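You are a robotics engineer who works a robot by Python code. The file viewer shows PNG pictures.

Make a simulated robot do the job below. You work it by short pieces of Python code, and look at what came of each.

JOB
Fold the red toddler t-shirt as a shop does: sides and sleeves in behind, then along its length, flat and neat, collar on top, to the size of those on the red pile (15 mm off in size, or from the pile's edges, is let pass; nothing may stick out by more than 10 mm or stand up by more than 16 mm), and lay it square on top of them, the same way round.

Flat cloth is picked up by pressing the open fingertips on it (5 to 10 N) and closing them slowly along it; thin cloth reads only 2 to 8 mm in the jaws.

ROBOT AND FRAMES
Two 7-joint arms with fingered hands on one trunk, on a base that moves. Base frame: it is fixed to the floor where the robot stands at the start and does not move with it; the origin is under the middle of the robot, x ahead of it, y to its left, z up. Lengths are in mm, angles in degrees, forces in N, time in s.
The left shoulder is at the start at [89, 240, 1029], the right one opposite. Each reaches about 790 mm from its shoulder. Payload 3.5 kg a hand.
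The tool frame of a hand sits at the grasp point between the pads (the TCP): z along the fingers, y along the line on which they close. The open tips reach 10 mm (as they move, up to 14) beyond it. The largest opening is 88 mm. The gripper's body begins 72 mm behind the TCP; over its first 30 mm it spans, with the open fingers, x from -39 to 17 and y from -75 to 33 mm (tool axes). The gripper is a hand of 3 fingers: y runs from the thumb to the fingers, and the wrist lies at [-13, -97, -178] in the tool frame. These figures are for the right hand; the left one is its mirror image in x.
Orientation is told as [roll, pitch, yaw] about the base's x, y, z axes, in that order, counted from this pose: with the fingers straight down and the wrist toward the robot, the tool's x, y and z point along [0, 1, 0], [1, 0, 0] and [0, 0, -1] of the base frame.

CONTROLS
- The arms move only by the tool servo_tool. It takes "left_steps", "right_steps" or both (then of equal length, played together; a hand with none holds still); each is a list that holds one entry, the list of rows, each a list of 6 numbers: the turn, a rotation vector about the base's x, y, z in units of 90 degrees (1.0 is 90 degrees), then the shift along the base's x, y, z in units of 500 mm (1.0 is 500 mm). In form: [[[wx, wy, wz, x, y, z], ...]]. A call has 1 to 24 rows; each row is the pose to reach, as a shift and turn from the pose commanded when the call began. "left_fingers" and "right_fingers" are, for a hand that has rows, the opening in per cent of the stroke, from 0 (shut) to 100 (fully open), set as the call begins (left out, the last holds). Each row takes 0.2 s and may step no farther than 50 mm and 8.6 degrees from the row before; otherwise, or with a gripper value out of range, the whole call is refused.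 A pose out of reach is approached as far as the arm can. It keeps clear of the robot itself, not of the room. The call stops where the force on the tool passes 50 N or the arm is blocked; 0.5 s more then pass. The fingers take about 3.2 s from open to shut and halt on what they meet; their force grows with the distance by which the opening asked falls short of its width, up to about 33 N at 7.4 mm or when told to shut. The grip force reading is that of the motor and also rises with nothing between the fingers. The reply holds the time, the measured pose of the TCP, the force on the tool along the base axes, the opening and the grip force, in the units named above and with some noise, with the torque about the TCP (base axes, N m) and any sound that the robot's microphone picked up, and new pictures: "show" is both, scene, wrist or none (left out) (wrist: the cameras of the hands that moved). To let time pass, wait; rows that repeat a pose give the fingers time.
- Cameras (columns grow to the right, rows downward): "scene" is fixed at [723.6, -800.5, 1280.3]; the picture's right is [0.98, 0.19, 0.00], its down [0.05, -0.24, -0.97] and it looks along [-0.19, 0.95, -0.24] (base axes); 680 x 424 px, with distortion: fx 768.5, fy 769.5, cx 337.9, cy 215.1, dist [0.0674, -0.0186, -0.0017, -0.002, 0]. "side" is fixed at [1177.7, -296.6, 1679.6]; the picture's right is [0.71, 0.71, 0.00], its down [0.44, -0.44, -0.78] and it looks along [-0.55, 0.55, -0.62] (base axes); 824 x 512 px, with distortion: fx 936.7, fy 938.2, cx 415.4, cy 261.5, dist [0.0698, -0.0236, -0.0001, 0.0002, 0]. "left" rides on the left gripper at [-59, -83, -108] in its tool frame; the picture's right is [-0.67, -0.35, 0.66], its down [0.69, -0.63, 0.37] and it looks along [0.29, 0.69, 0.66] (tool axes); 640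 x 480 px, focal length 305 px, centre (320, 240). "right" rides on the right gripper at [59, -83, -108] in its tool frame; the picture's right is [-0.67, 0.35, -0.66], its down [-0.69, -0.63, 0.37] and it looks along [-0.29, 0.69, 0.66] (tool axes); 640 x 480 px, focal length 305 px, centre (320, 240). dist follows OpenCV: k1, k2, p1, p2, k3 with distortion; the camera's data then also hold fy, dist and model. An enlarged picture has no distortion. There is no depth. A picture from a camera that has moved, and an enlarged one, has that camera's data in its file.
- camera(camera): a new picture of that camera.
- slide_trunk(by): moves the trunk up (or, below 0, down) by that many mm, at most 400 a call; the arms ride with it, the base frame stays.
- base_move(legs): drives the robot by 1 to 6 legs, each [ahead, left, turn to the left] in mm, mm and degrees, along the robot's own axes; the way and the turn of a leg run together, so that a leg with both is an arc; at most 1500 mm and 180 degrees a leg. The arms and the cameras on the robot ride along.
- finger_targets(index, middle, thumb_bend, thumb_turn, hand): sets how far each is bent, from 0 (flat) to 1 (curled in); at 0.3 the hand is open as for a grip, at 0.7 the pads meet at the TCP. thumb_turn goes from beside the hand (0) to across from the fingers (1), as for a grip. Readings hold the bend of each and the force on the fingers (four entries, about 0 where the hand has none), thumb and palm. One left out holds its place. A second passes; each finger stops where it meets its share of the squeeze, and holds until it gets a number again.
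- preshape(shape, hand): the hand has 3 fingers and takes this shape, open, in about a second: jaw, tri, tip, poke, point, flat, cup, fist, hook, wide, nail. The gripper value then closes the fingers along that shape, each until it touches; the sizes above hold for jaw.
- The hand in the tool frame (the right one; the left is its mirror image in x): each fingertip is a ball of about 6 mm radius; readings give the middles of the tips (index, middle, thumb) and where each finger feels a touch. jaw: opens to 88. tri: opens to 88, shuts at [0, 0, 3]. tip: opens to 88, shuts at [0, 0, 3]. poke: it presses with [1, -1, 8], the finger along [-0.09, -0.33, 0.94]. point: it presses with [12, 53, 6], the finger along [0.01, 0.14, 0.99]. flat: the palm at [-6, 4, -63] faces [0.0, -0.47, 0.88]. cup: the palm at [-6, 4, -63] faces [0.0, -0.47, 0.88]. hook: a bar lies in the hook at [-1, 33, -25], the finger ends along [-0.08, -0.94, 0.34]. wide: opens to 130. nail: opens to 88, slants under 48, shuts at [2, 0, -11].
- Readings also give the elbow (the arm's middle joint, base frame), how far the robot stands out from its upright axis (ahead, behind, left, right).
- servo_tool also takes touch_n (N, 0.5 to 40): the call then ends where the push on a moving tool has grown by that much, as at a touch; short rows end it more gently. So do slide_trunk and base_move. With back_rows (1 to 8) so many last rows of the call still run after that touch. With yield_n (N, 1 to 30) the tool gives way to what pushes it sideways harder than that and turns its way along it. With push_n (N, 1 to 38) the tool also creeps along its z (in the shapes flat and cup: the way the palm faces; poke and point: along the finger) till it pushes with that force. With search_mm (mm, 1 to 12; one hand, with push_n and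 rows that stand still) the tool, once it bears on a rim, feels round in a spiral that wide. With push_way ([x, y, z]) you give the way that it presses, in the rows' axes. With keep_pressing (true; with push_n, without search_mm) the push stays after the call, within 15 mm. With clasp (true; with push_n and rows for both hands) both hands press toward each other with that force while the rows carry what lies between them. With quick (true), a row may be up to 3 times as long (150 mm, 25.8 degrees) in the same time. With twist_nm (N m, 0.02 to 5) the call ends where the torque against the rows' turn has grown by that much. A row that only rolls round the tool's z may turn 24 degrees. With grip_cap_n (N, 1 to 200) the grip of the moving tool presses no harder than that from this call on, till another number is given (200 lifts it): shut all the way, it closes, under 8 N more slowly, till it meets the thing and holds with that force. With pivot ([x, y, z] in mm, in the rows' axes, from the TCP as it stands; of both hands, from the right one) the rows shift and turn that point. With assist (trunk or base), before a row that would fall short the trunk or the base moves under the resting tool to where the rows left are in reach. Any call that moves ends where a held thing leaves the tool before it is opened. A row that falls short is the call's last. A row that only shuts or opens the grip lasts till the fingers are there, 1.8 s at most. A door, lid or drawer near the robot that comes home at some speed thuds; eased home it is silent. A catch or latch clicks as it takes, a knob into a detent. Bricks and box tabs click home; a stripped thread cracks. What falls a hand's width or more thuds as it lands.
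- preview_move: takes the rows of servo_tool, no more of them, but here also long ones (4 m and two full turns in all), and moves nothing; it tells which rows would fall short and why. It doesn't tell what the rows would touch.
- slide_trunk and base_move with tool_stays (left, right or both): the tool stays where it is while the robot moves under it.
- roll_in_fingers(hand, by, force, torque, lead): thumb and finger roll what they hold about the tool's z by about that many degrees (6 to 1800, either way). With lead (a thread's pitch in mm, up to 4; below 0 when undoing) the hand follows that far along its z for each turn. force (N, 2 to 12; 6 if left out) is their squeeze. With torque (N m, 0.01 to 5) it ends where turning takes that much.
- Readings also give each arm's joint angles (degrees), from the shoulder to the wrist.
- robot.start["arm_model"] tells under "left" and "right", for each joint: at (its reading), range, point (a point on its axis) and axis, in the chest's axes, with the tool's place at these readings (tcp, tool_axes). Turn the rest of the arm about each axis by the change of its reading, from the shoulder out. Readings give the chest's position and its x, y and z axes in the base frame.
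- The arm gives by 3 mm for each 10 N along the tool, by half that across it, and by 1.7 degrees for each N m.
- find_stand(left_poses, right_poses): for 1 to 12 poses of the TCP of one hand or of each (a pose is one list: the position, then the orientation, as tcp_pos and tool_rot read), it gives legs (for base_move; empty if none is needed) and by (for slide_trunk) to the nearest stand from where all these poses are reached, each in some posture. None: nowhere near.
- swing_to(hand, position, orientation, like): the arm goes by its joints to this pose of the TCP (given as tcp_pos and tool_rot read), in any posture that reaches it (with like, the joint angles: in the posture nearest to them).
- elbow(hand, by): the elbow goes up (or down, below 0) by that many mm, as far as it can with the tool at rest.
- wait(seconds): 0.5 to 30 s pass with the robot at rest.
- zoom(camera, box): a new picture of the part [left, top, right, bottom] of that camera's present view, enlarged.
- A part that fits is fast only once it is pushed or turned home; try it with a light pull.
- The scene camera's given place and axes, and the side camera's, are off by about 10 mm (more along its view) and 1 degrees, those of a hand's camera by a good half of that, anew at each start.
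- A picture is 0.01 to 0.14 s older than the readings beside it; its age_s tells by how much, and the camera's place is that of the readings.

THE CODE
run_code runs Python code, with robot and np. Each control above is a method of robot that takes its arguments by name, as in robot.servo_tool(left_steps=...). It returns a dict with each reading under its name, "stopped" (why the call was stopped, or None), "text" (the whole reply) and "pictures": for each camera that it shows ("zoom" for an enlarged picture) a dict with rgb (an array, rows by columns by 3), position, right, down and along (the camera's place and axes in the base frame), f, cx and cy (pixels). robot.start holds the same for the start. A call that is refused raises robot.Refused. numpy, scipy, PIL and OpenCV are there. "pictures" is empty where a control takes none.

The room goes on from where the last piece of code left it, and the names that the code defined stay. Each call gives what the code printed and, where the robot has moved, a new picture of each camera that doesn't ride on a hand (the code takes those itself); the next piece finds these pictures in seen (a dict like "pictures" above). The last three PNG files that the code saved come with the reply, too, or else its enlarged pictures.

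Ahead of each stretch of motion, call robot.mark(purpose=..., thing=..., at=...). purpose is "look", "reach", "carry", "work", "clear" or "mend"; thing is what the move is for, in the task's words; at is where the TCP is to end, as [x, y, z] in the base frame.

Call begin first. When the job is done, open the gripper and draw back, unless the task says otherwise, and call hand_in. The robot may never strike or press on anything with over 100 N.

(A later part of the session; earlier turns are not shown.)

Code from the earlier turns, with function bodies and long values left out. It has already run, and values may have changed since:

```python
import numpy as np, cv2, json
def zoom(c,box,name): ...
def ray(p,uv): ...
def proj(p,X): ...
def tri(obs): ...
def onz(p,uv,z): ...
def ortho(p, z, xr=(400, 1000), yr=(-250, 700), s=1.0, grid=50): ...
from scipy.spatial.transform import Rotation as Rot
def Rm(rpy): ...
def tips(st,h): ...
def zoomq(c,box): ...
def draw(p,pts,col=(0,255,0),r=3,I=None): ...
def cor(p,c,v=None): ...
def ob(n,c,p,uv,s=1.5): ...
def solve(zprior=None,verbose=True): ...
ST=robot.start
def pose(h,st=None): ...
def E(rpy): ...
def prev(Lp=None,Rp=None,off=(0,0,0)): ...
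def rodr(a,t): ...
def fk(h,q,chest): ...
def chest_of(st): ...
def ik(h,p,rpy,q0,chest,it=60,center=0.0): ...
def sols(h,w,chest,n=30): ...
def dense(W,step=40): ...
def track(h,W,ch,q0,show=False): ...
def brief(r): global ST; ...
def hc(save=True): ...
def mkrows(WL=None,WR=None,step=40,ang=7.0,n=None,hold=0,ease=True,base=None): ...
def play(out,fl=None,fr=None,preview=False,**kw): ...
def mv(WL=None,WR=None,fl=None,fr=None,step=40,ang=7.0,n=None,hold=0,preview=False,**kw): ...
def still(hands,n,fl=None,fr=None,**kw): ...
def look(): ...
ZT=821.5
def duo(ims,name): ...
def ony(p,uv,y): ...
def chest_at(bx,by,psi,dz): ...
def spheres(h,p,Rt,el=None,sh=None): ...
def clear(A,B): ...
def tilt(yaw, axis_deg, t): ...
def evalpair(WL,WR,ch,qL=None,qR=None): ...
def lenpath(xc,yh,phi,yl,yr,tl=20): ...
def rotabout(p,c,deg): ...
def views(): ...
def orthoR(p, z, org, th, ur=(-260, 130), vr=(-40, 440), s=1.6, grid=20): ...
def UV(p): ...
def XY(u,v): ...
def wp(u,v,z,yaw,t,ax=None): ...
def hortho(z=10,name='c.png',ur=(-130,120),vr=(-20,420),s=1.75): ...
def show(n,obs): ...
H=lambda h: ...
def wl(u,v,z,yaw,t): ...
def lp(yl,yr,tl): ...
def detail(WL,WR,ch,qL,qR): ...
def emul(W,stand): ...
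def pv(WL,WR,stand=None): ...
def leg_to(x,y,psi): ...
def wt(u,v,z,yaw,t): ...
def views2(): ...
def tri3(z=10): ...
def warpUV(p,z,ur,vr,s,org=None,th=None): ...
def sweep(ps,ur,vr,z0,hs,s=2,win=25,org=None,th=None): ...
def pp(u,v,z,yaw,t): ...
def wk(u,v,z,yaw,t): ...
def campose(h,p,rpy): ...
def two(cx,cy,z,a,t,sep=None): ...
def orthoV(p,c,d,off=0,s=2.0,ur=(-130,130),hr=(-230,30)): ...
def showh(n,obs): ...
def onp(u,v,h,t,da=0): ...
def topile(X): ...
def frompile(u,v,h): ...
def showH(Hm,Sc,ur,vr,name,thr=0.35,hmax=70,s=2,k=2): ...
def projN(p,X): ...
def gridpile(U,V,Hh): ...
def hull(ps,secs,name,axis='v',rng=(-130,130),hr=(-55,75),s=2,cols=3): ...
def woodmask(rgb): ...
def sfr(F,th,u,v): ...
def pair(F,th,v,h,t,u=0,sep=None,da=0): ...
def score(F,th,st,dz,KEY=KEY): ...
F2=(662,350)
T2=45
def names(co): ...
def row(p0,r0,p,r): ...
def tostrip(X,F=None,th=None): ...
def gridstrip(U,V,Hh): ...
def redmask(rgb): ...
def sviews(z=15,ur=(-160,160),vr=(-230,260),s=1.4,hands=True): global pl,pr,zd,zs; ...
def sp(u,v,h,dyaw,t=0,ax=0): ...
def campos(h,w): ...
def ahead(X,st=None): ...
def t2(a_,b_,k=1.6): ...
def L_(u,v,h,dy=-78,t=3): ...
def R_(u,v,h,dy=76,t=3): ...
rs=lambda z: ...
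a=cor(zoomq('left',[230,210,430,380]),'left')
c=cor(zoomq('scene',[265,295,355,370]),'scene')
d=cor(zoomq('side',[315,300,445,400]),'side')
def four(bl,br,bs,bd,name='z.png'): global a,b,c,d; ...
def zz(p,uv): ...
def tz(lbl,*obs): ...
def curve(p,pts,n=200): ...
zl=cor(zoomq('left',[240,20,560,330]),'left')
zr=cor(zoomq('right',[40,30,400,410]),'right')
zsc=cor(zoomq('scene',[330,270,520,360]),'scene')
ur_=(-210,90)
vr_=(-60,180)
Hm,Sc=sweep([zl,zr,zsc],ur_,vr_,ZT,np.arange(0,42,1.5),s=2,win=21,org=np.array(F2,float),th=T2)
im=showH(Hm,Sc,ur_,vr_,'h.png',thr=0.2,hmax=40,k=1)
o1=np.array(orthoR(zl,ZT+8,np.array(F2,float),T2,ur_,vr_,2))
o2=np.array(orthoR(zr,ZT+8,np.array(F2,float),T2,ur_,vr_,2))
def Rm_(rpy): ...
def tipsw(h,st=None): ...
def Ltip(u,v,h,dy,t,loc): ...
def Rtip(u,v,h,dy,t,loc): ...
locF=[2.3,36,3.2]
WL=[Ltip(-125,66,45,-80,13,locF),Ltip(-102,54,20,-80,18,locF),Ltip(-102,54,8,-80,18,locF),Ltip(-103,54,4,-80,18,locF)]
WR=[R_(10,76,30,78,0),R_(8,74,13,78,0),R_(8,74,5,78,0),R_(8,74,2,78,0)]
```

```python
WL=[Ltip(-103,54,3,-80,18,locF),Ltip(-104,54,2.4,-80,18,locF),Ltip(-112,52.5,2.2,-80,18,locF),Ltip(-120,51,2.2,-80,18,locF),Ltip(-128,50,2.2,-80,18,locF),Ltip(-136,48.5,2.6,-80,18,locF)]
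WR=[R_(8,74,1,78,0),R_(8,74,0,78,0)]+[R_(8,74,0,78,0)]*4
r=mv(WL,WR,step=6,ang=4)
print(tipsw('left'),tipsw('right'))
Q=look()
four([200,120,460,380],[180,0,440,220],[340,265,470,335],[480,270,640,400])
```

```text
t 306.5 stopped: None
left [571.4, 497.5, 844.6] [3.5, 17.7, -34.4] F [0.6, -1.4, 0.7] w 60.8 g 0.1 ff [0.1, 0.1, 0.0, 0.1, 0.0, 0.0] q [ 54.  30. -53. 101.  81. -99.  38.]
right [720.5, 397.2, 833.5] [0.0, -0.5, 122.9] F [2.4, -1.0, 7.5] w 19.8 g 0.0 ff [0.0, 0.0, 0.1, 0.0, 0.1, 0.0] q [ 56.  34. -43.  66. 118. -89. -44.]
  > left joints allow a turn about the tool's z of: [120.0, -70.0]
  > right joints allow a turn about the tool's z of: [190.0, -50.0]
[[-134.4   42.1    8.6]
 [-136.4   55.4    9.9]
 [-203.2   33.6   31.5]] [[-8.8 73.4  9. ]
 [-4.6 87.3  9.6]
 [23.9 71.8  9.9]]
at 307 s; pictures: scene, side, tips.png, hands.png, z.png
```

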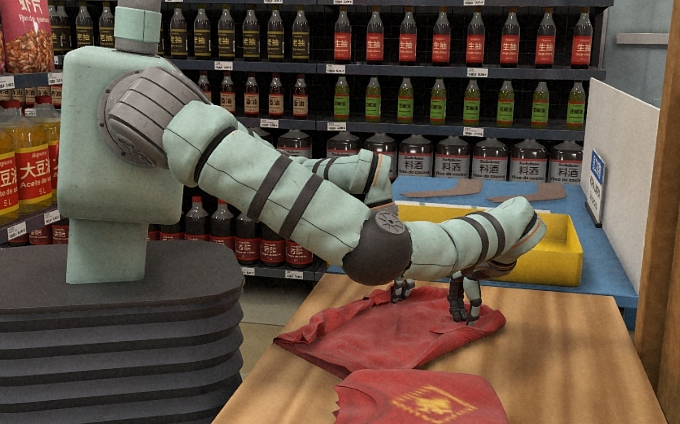

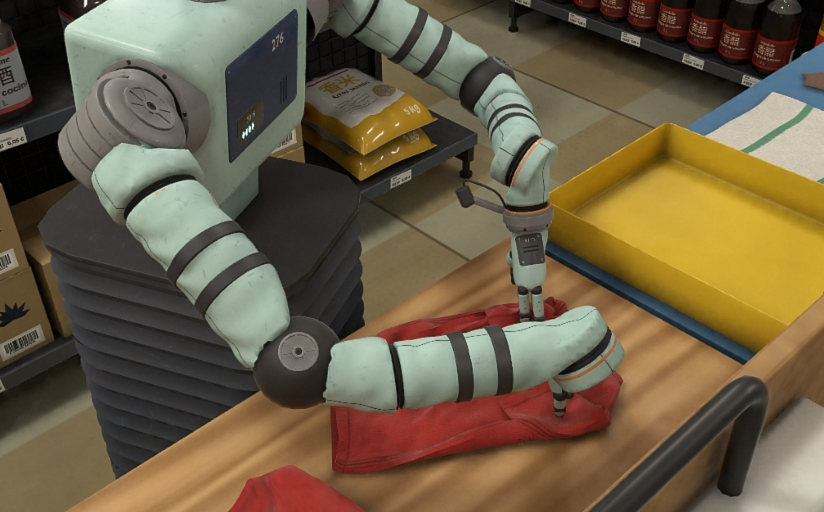

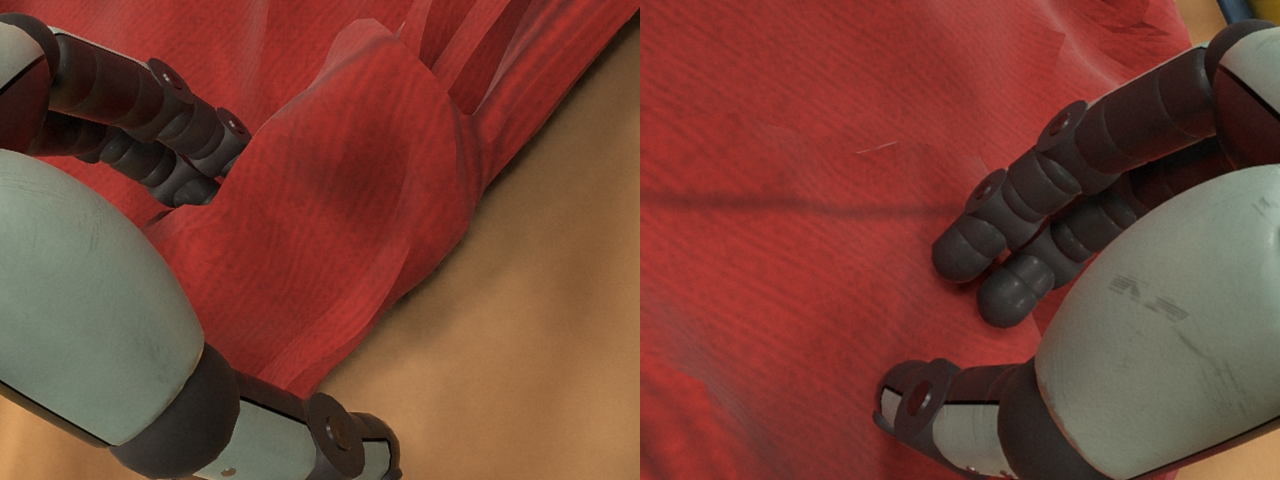

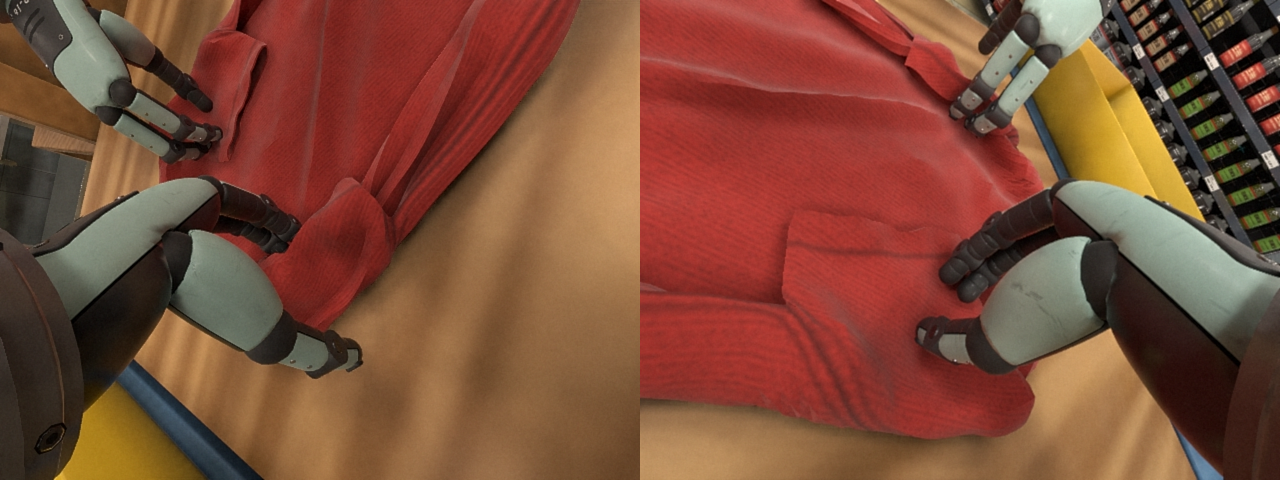

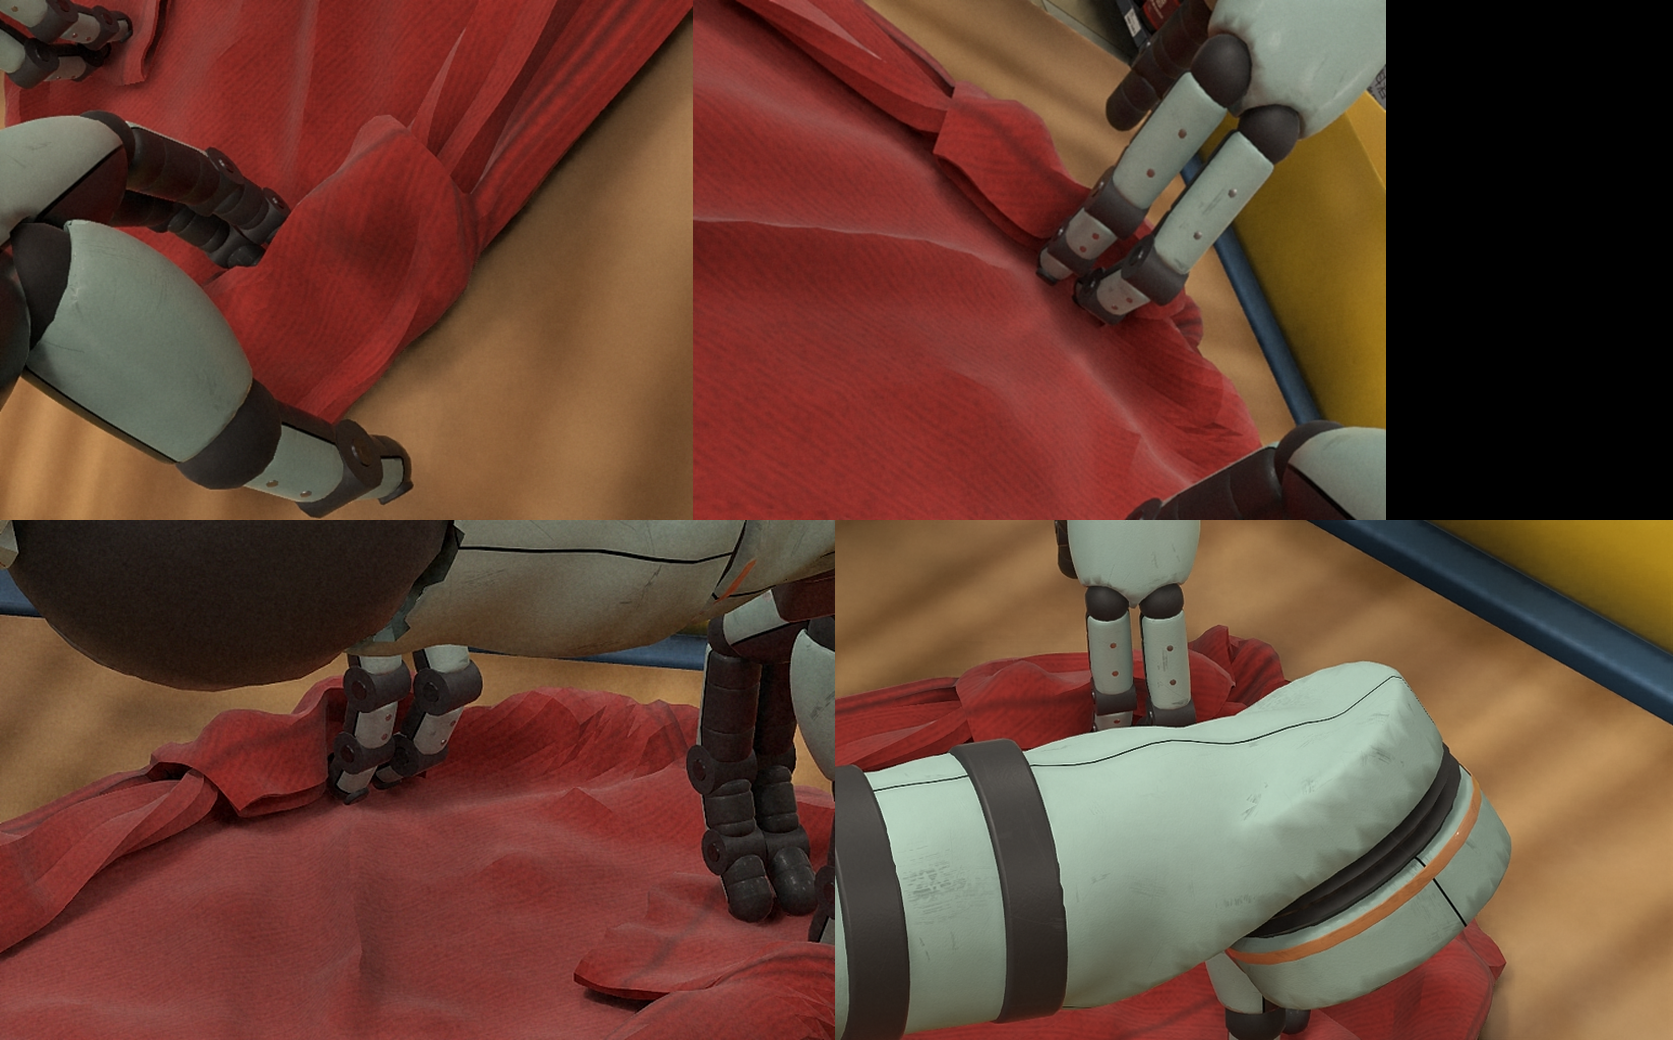

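```python
WL=[Ltip(-160,44.5,2.8,-80,18,locF),Ltip(-195,38.5,2.8,-80,18,locF)]
r=mv(WL,None,step=8,ang=4)
print(tipsw('left'),tipsw('right'))
Q=look()
four([200,100,480,400],[180,0,440,200],[320,260,450,330],[460,270,620,390])
```

```text
t 308.8 stopped: None
left [522.0, 532.8, 843.7] [2.8, 17.6, -34.7] F [1.3, -0.4, 1.4] w 60.2 g 0.0 ff [0.0, 0.0, 0.0, 0.0, 0.0, 0.1] q [ 48.  40. -51. 112.  82. -98.  38.]
right [719.8, 397.7, 833.4] [0.1, -0.5, 122.9] F [1.7, 0.8, 6.8] w 21.4 g 8.5 ff [0.0, 0.1, 0.0, 0.0, 0.0, 0.0] q [ 56.  34. -43.  66. 118. -89. -44.]
  > left joints allow a turn about the tool's z of: [120.0, -70.0]
[[-194.2   31.9    7.8]
 [-198.2   44.7    8.7]
 [-263.1   23.8   30.5]] [[-9.6 73.3  8.9]
 [-7.4 87.2  9.5]
 [22.8 71.2  9.7]]
at 310 s; pictures: scene, side, tips.png, hands.png, z.png
```

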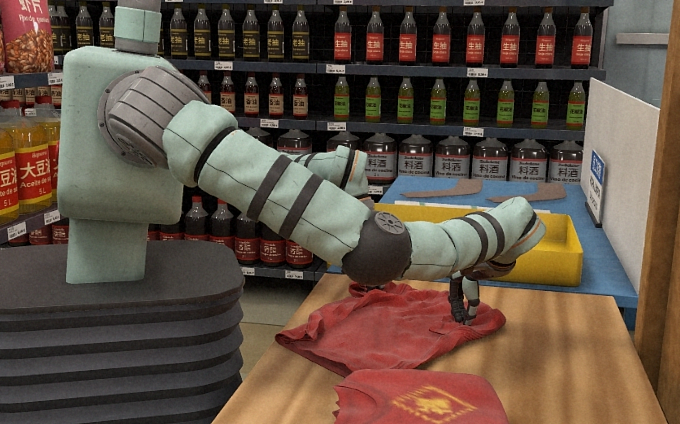

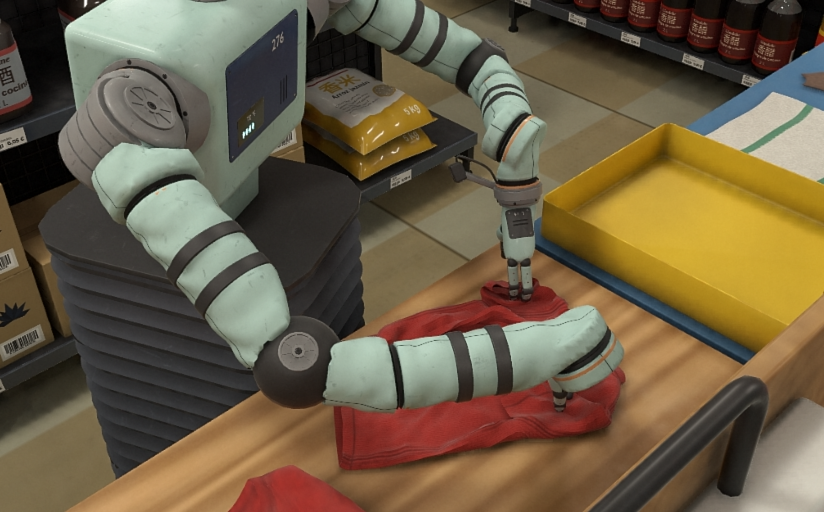

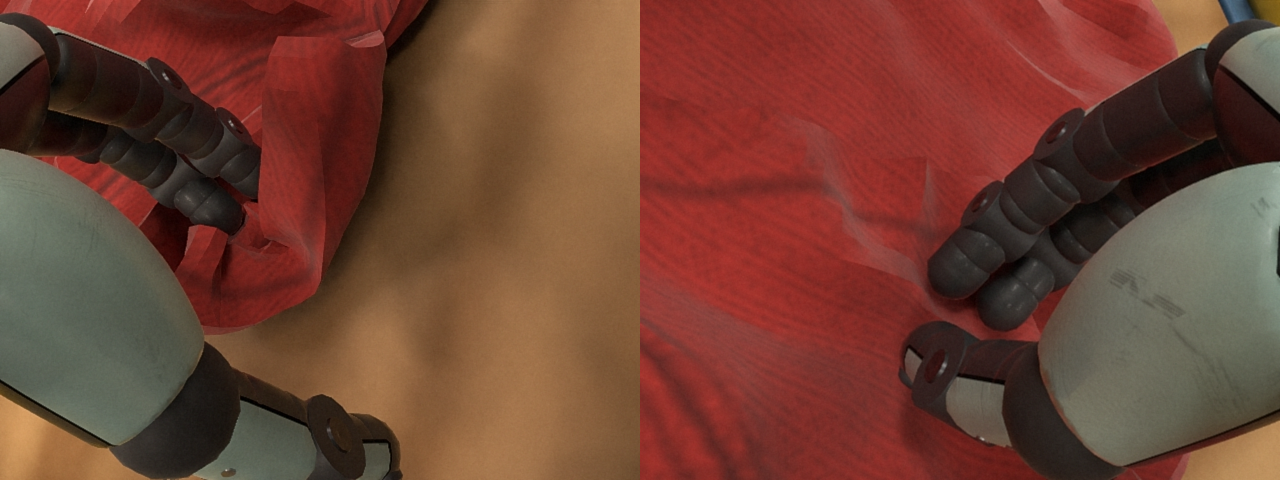

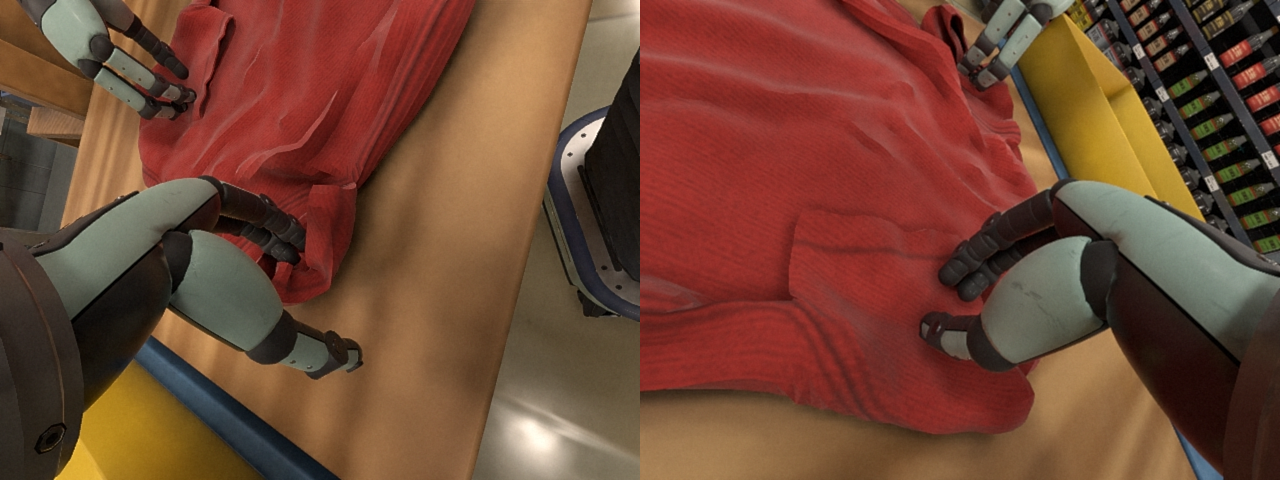

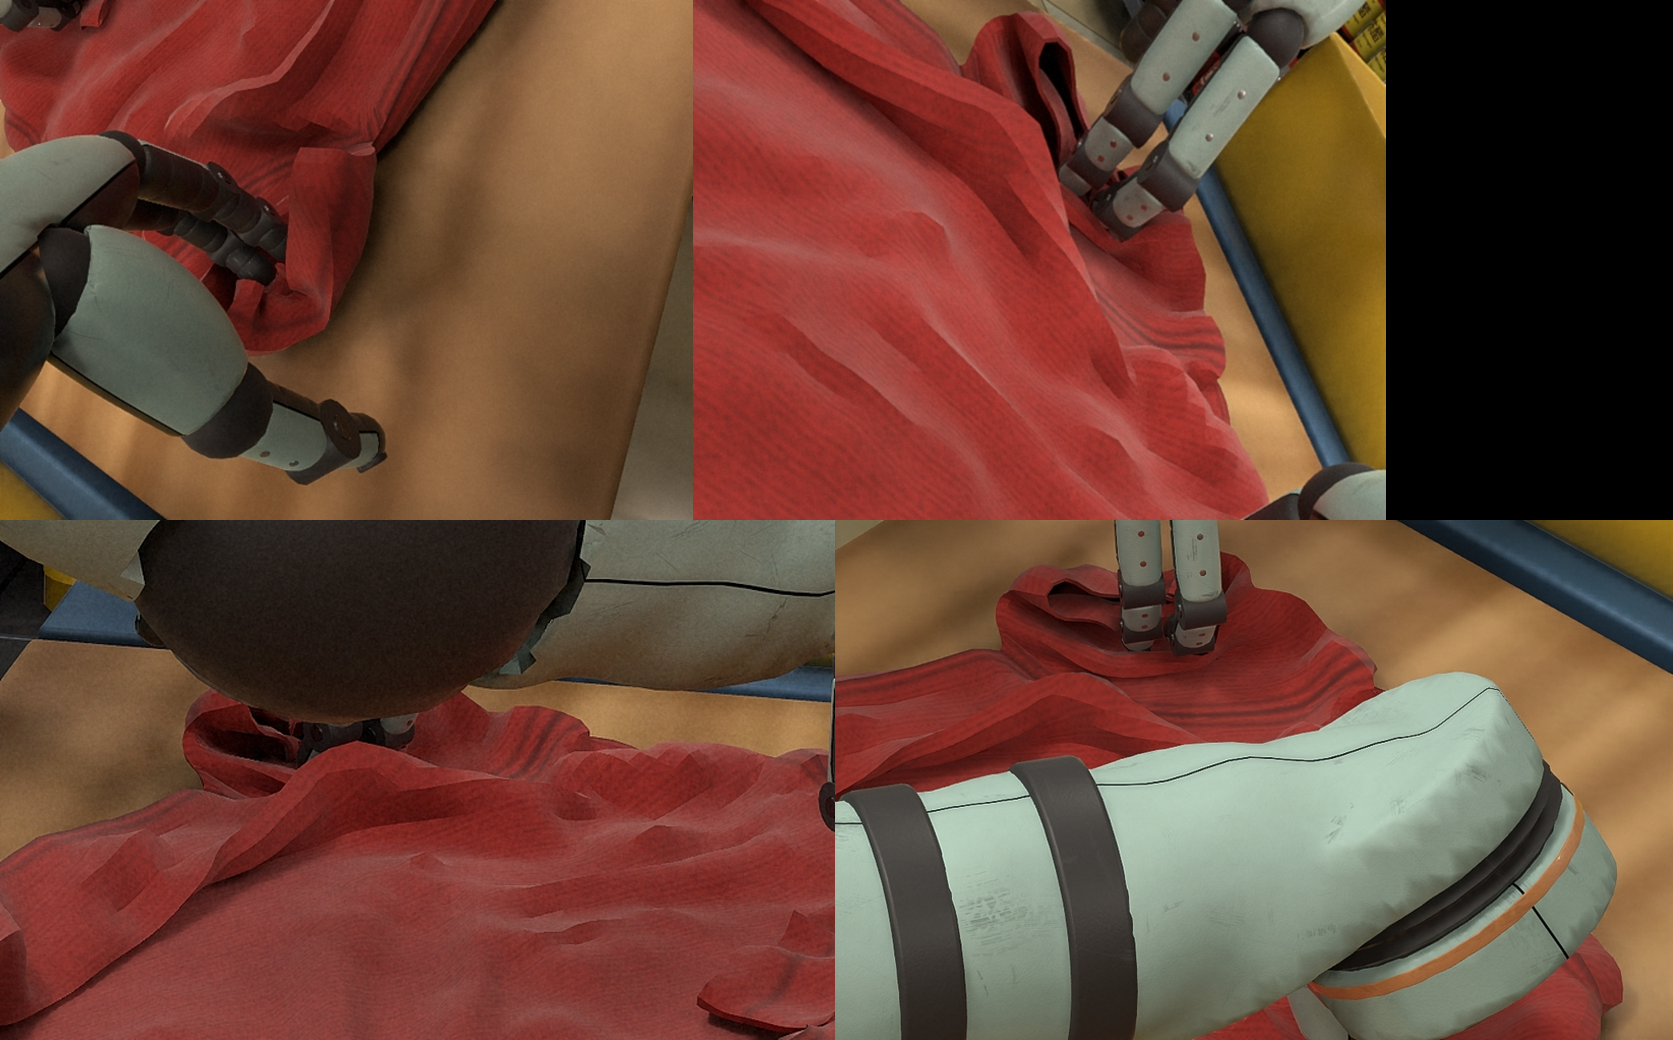

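```python
WL=[Ltip(-225,33.5,2.8,-80,18,locF),Ltip(-250,29.5,2.6,-80,18,locF)]
r=mv(WL,None,step=8,ang=4)
print(tipsw('left'),tipsw('right'))
Q=look()
four([180,80,480,400],[180,0,440,200],[300,255,450,330],[440,255,620,390])
```

```text
t 312.2 stopped: None
left [477.0, 564.5, 844.1] [3.2, 17.9, -34.0] F [1.5, -0.4, 0.3] w 60.8 g 0.1 ff [0.0, 0.1, 0.0, 0.0, 0.0, 0.0] q [ 42.  49. -49. 121.  83. -96.  37.]
right [719.5, 397.8, 833.3] [0.1, -0.5, 122.9] F [1.5, 0.8, 6.0] w 11.5 g 0.7 ff [0.0, 0.0, 0.0, 0.1, 0.1, 0.0] q [ 56.  34. -43.  66. 118. -89. -44.]
  > left joints allow a turn about the tool's z of: [270.0, -60.0]
[[-248.5   23.     8. ]
 [-250.    35.9    9. ]
 [-317.2   14.    31.1]] [[-3.3 72.7  8.5]
 [-2.8 84.8  8.7]
 [15.4 72.5  9.5]]
at 312 s; pictures: scene, side, tips.png, hands.png, z.png
```

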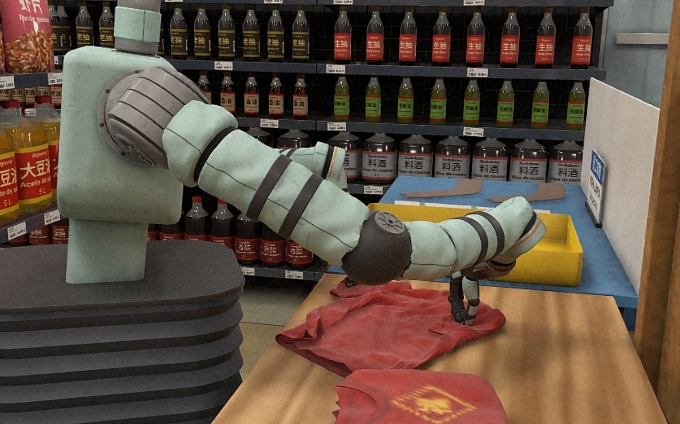

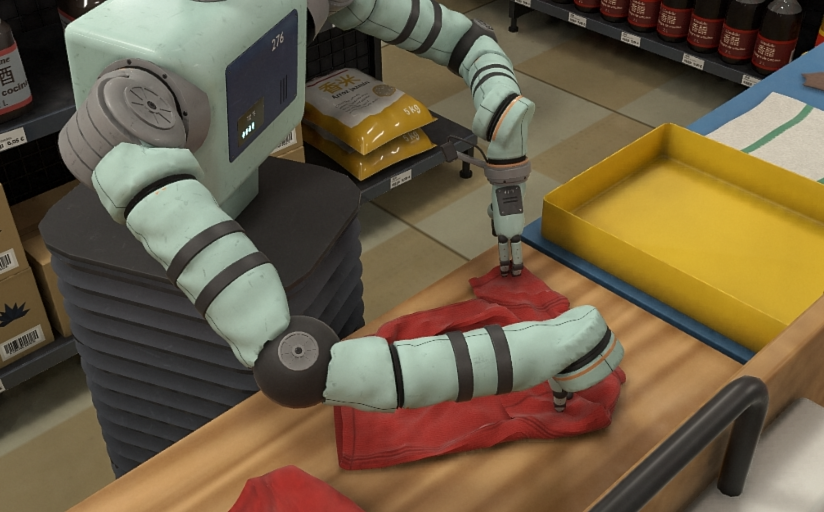

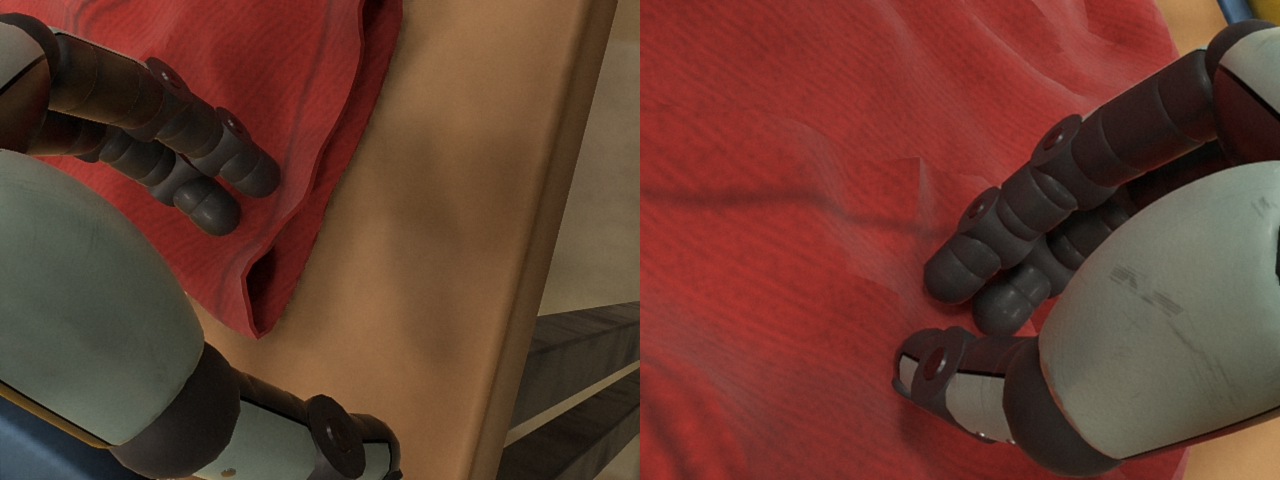

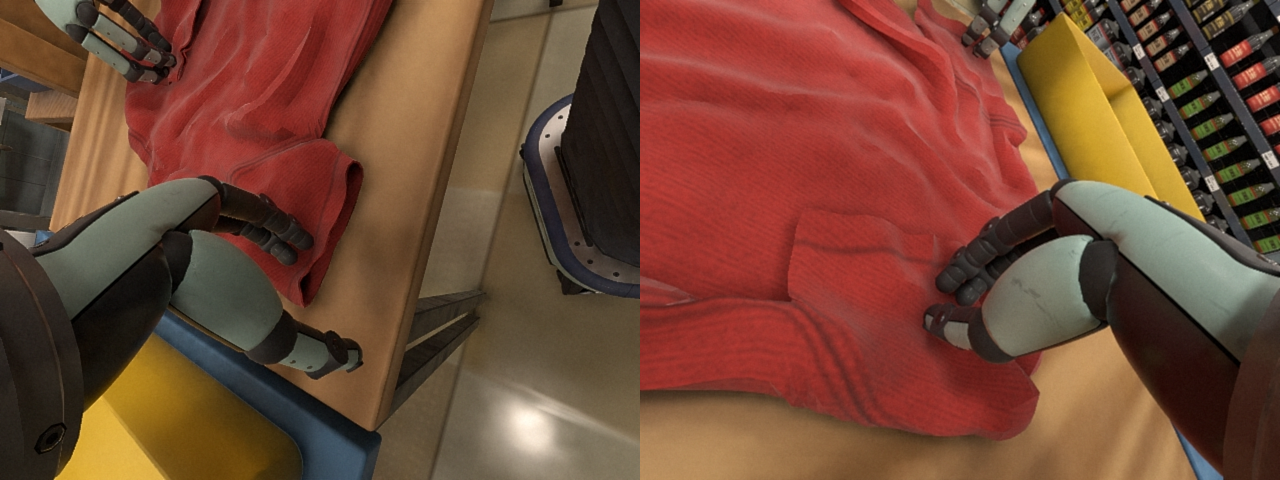

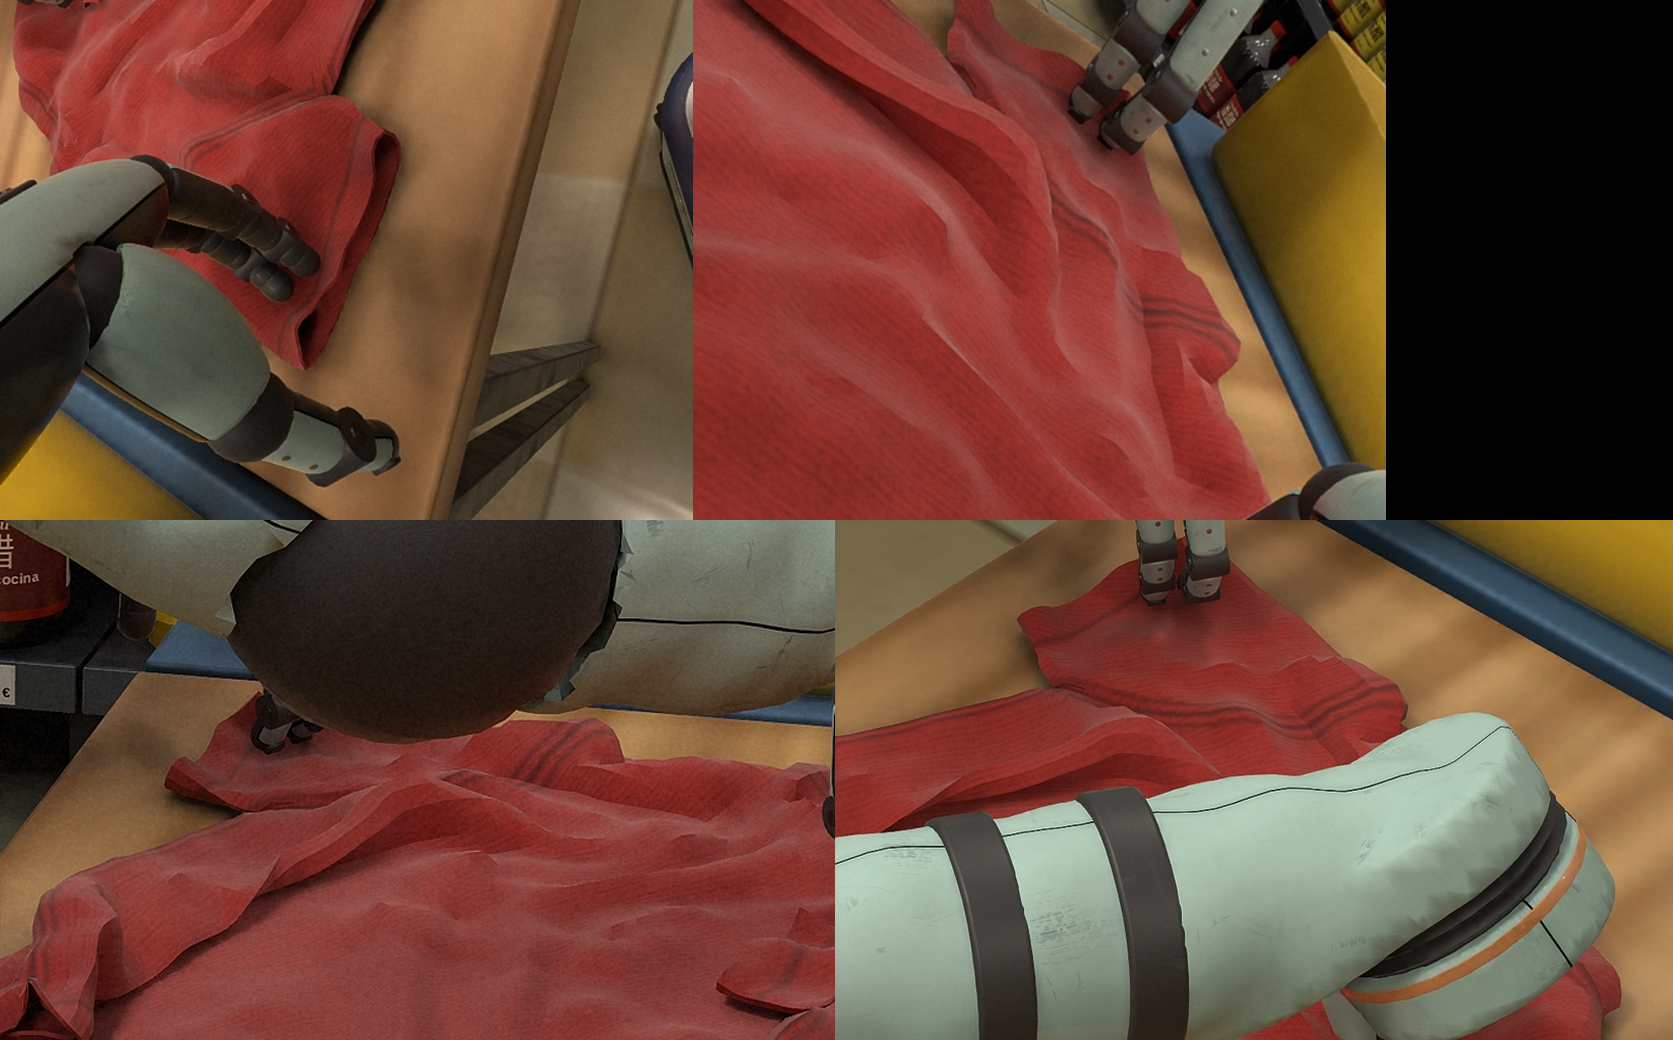

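```python
sviews(z=5,ur=(-320,140),vr=(-240,220),s=1.5)
tz('cuff top corner',(a,(303,368)),(d,(1182-835,538-520)))
print(tostrip(onz(*zz(a,(303,368)),ZT+4)),tostrip(onz(*zz(a,(400,145)),ZT+6)),tostrip(onz(*zz(a,(345,290)),ZT+2)))
tz('cuff lower corner',(a,(393,135)),(d,(1018-835,620-520)),(c,(165,778-520)))
tz('armpit',(a,(333,97)),(d,(1050-835,688-520)),(c,(240,812-520)))
```

```text
cuff top corner [-281.3   37.8    9.4] [3.3, 3.3]
[-280.3   45.3    4. ] [-234.   -28.1    6. ] [-264.    16.8    2. ]
cuff lower corner [-230.7  -29.3    7.6] [1.2, 0.4, 0.8]
armpit [-199.1  -18.9    3.2] [3.2, 1.5, 3.0]
at 312 s; pictures: o.png
```

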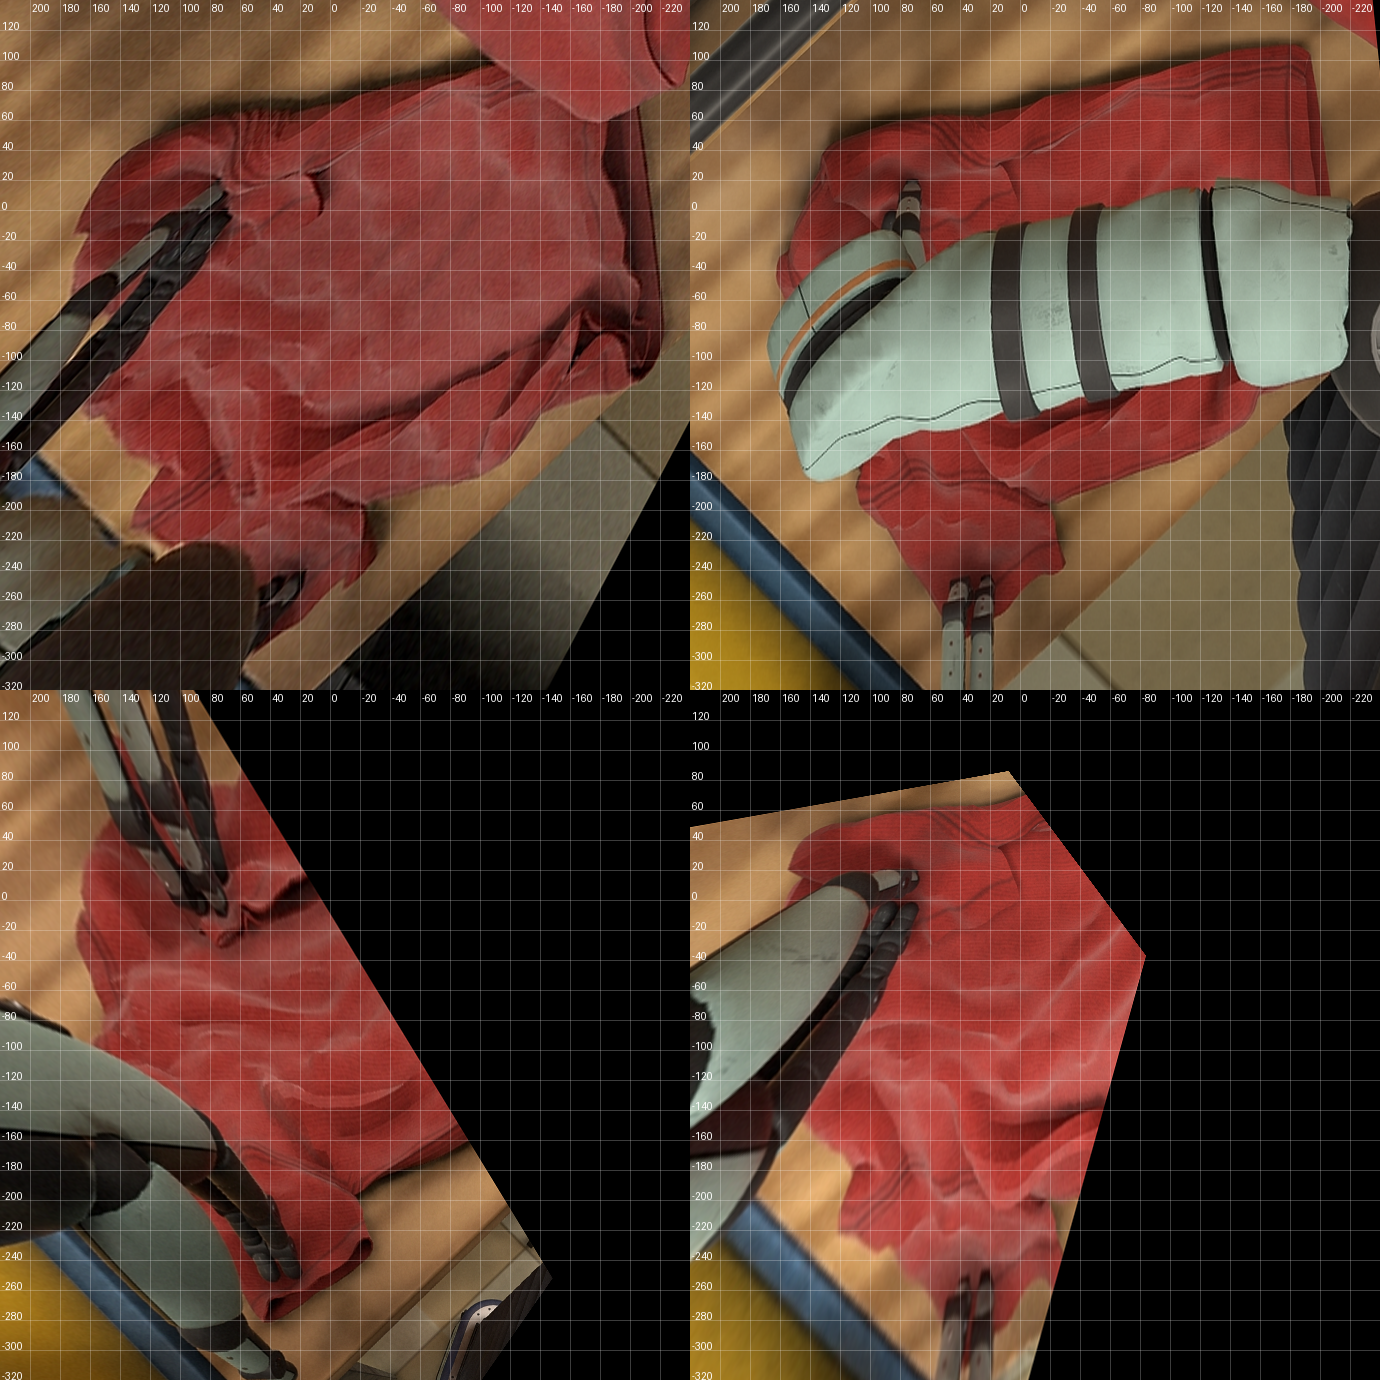

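```python
loc2=[2.3,23,3.4]
WL=[Ltip(-250,32,5,-76,14,[2.3,32,3.3]),Ltip(-252,36,5,-70,8,[2.3,26,3.4]),Ltip(-253,37,3,-67,3,loc2),Ltip(-253,37,0.8,-67,2,loc2)]
pv(WL,None)
robot.mark(purpose='reach',thing='left sleeve of the red t-shirt',at=[float(x) for x in np.round(WL[-1][:3])])
r=mv(WL,None,fl=38,step=8,ang=3.5)
print(tipsw('left'),tipsw('right'))
Q=look()
```

```text
['every row is in reach']
t 314.3 stopped: None
left [487.1, 561.6, 832.8] [1.0, 1.6, -21.9] F [0.0, -1.5, 2.0] w 33.6 g 0.1 ff [0.0, 0.0, 0.0, 0.1, 0.0, 0.0] q [ 27.  48. -40. 125.  64. -79.  36.]
right [719.5, 397.8, 833.2] [0.1, -0.5, 122.9] F [1.5, 0.7, 6.6] w 11.2 g 0.3 ff [0.0, 0.0, 0.0, 0.1, 0.0, 0.0] q [ 56.  34. -43.  66. 118. -89. -44.]
  > left joints allow a turn about the tool's z of: [270.0, -100.0]
[[-249.8   30.6    7.7]
 [-257.    42.5    8.1]
 [-294.6   17.1    9.2]] [[-3.3 72.7  8.4]
 [-2.8 84.8  8.6]
 [15.4 72.5  9.4]]
at 314 s; pictures: scene, side, tips.png, hands.png
```

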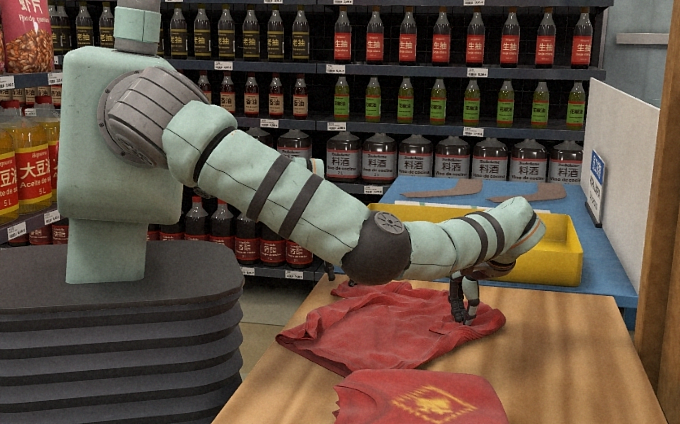

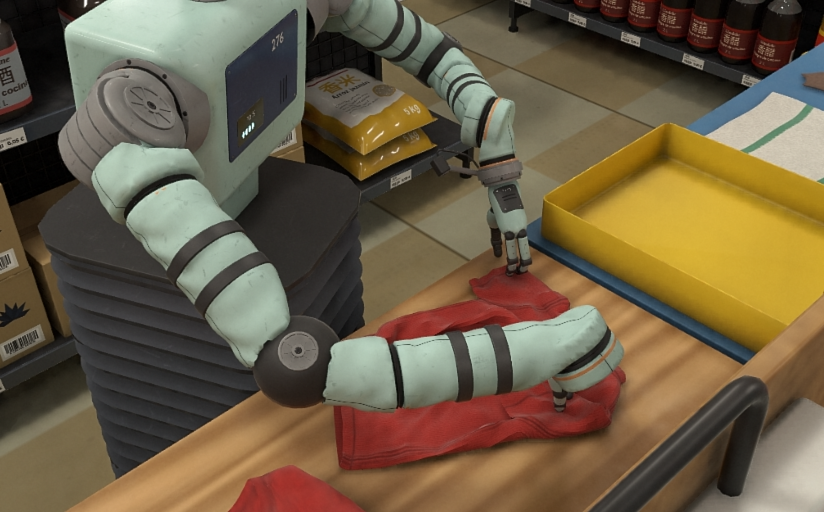

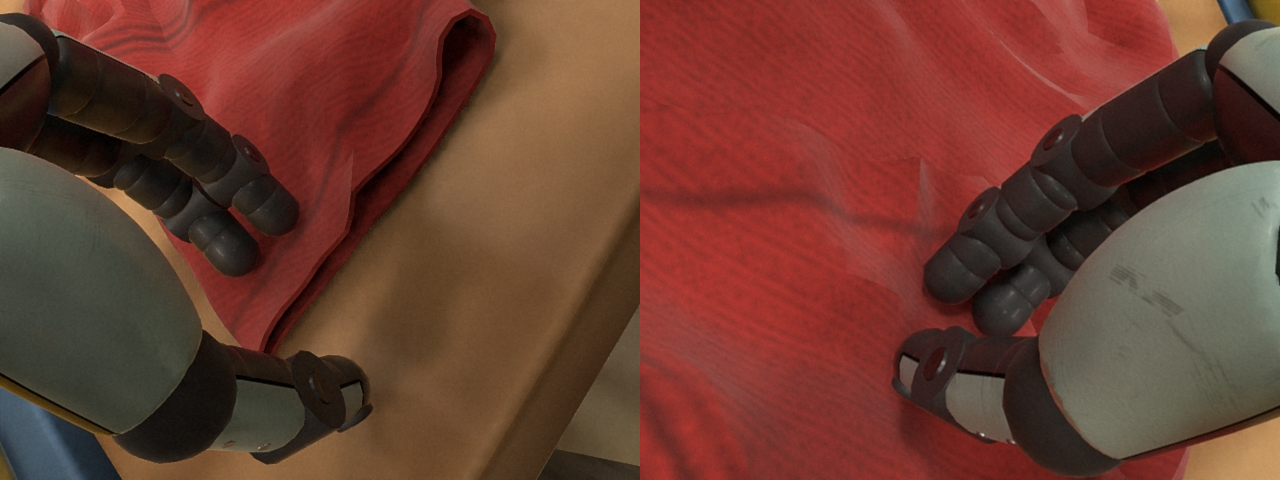

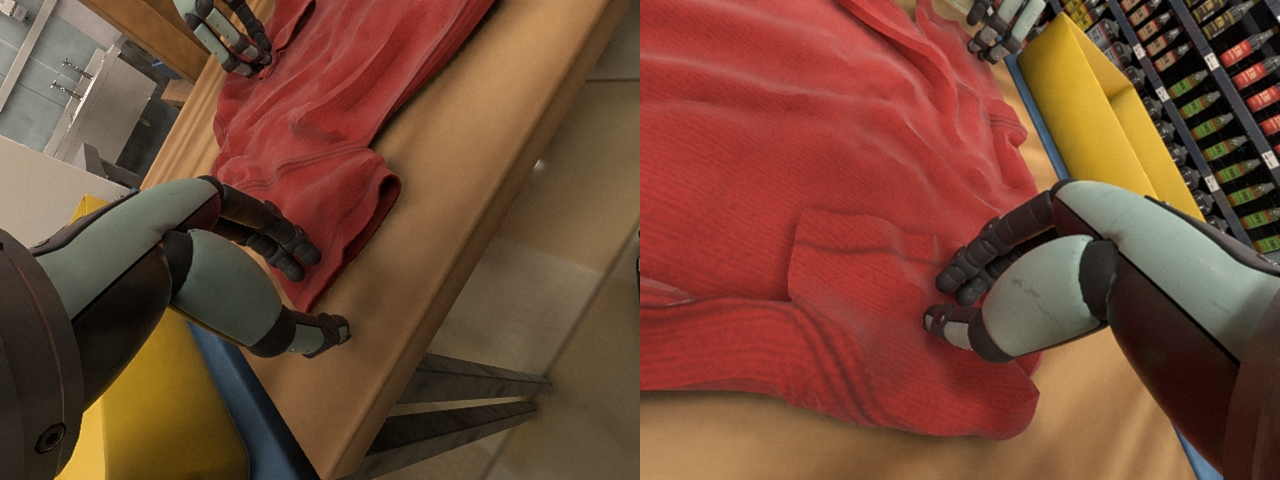

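```python
WL=[Ltip(-253.5,36.8,0.0,-67,0,[2.3,21,3.4]),Ltip(-254.5,36.4,-0.2,-67,-0.5,[2.3,18,3.4]),Ltip(-256,35.7,-0.2,-67,-0.5,[2.3,15,3.4]),Ltip(-257.5,35,-0.2,-67,-0.5,[2.3,12,3.4]),Ltip(-259,34.4,-0.2,-67,0,[2.3,9,3.4]),Ltip(-260.5,33.8,-0.2,-67,0,[2.3,6.5,3.4])]
r=mv(WL,None,fl=0,step=10,ang=4,hold=3,grip_cap_n=14)
print(tipsw('left'),tipsw('right'))
Q=look()
```

```text
t 315.7 stopped: None
left [495.6, 557.7, 832.4] [0.0, -0.2, -22.3] F [0.8, -0.6, 5.0] w 0.0 g 0.0 ff [0.0, 0.0, 0.0, 0.0, 0.0, 0.0] q [ 27.  47. -40. 123.  63. -76.  34.]
right [719.5, 397.7, 833.3] [0.0, -0.5, 122.9] F [1.6, 1.1, 6.5] w 11.2 g 0.4 ff [0.1, 0.0, 0.1, 0.0, 0.0, 0.1] q [ 56.  34. -43.  66. 118. -89. -44.]
  > left joints allow a turn about the tool's z of: [270.0, -100.0]
[[-257.1   26.9    6.7]
 [-262.9   38.9    7.7]
 [-272.6   25.7    7.8]] [[-3.2 72.7  8.5]
 [-2.7 84.7  8.7]
 [15.5 72.4  9.5]]
at 316 s; pictures: scene, side, tips.png, hands.png
```

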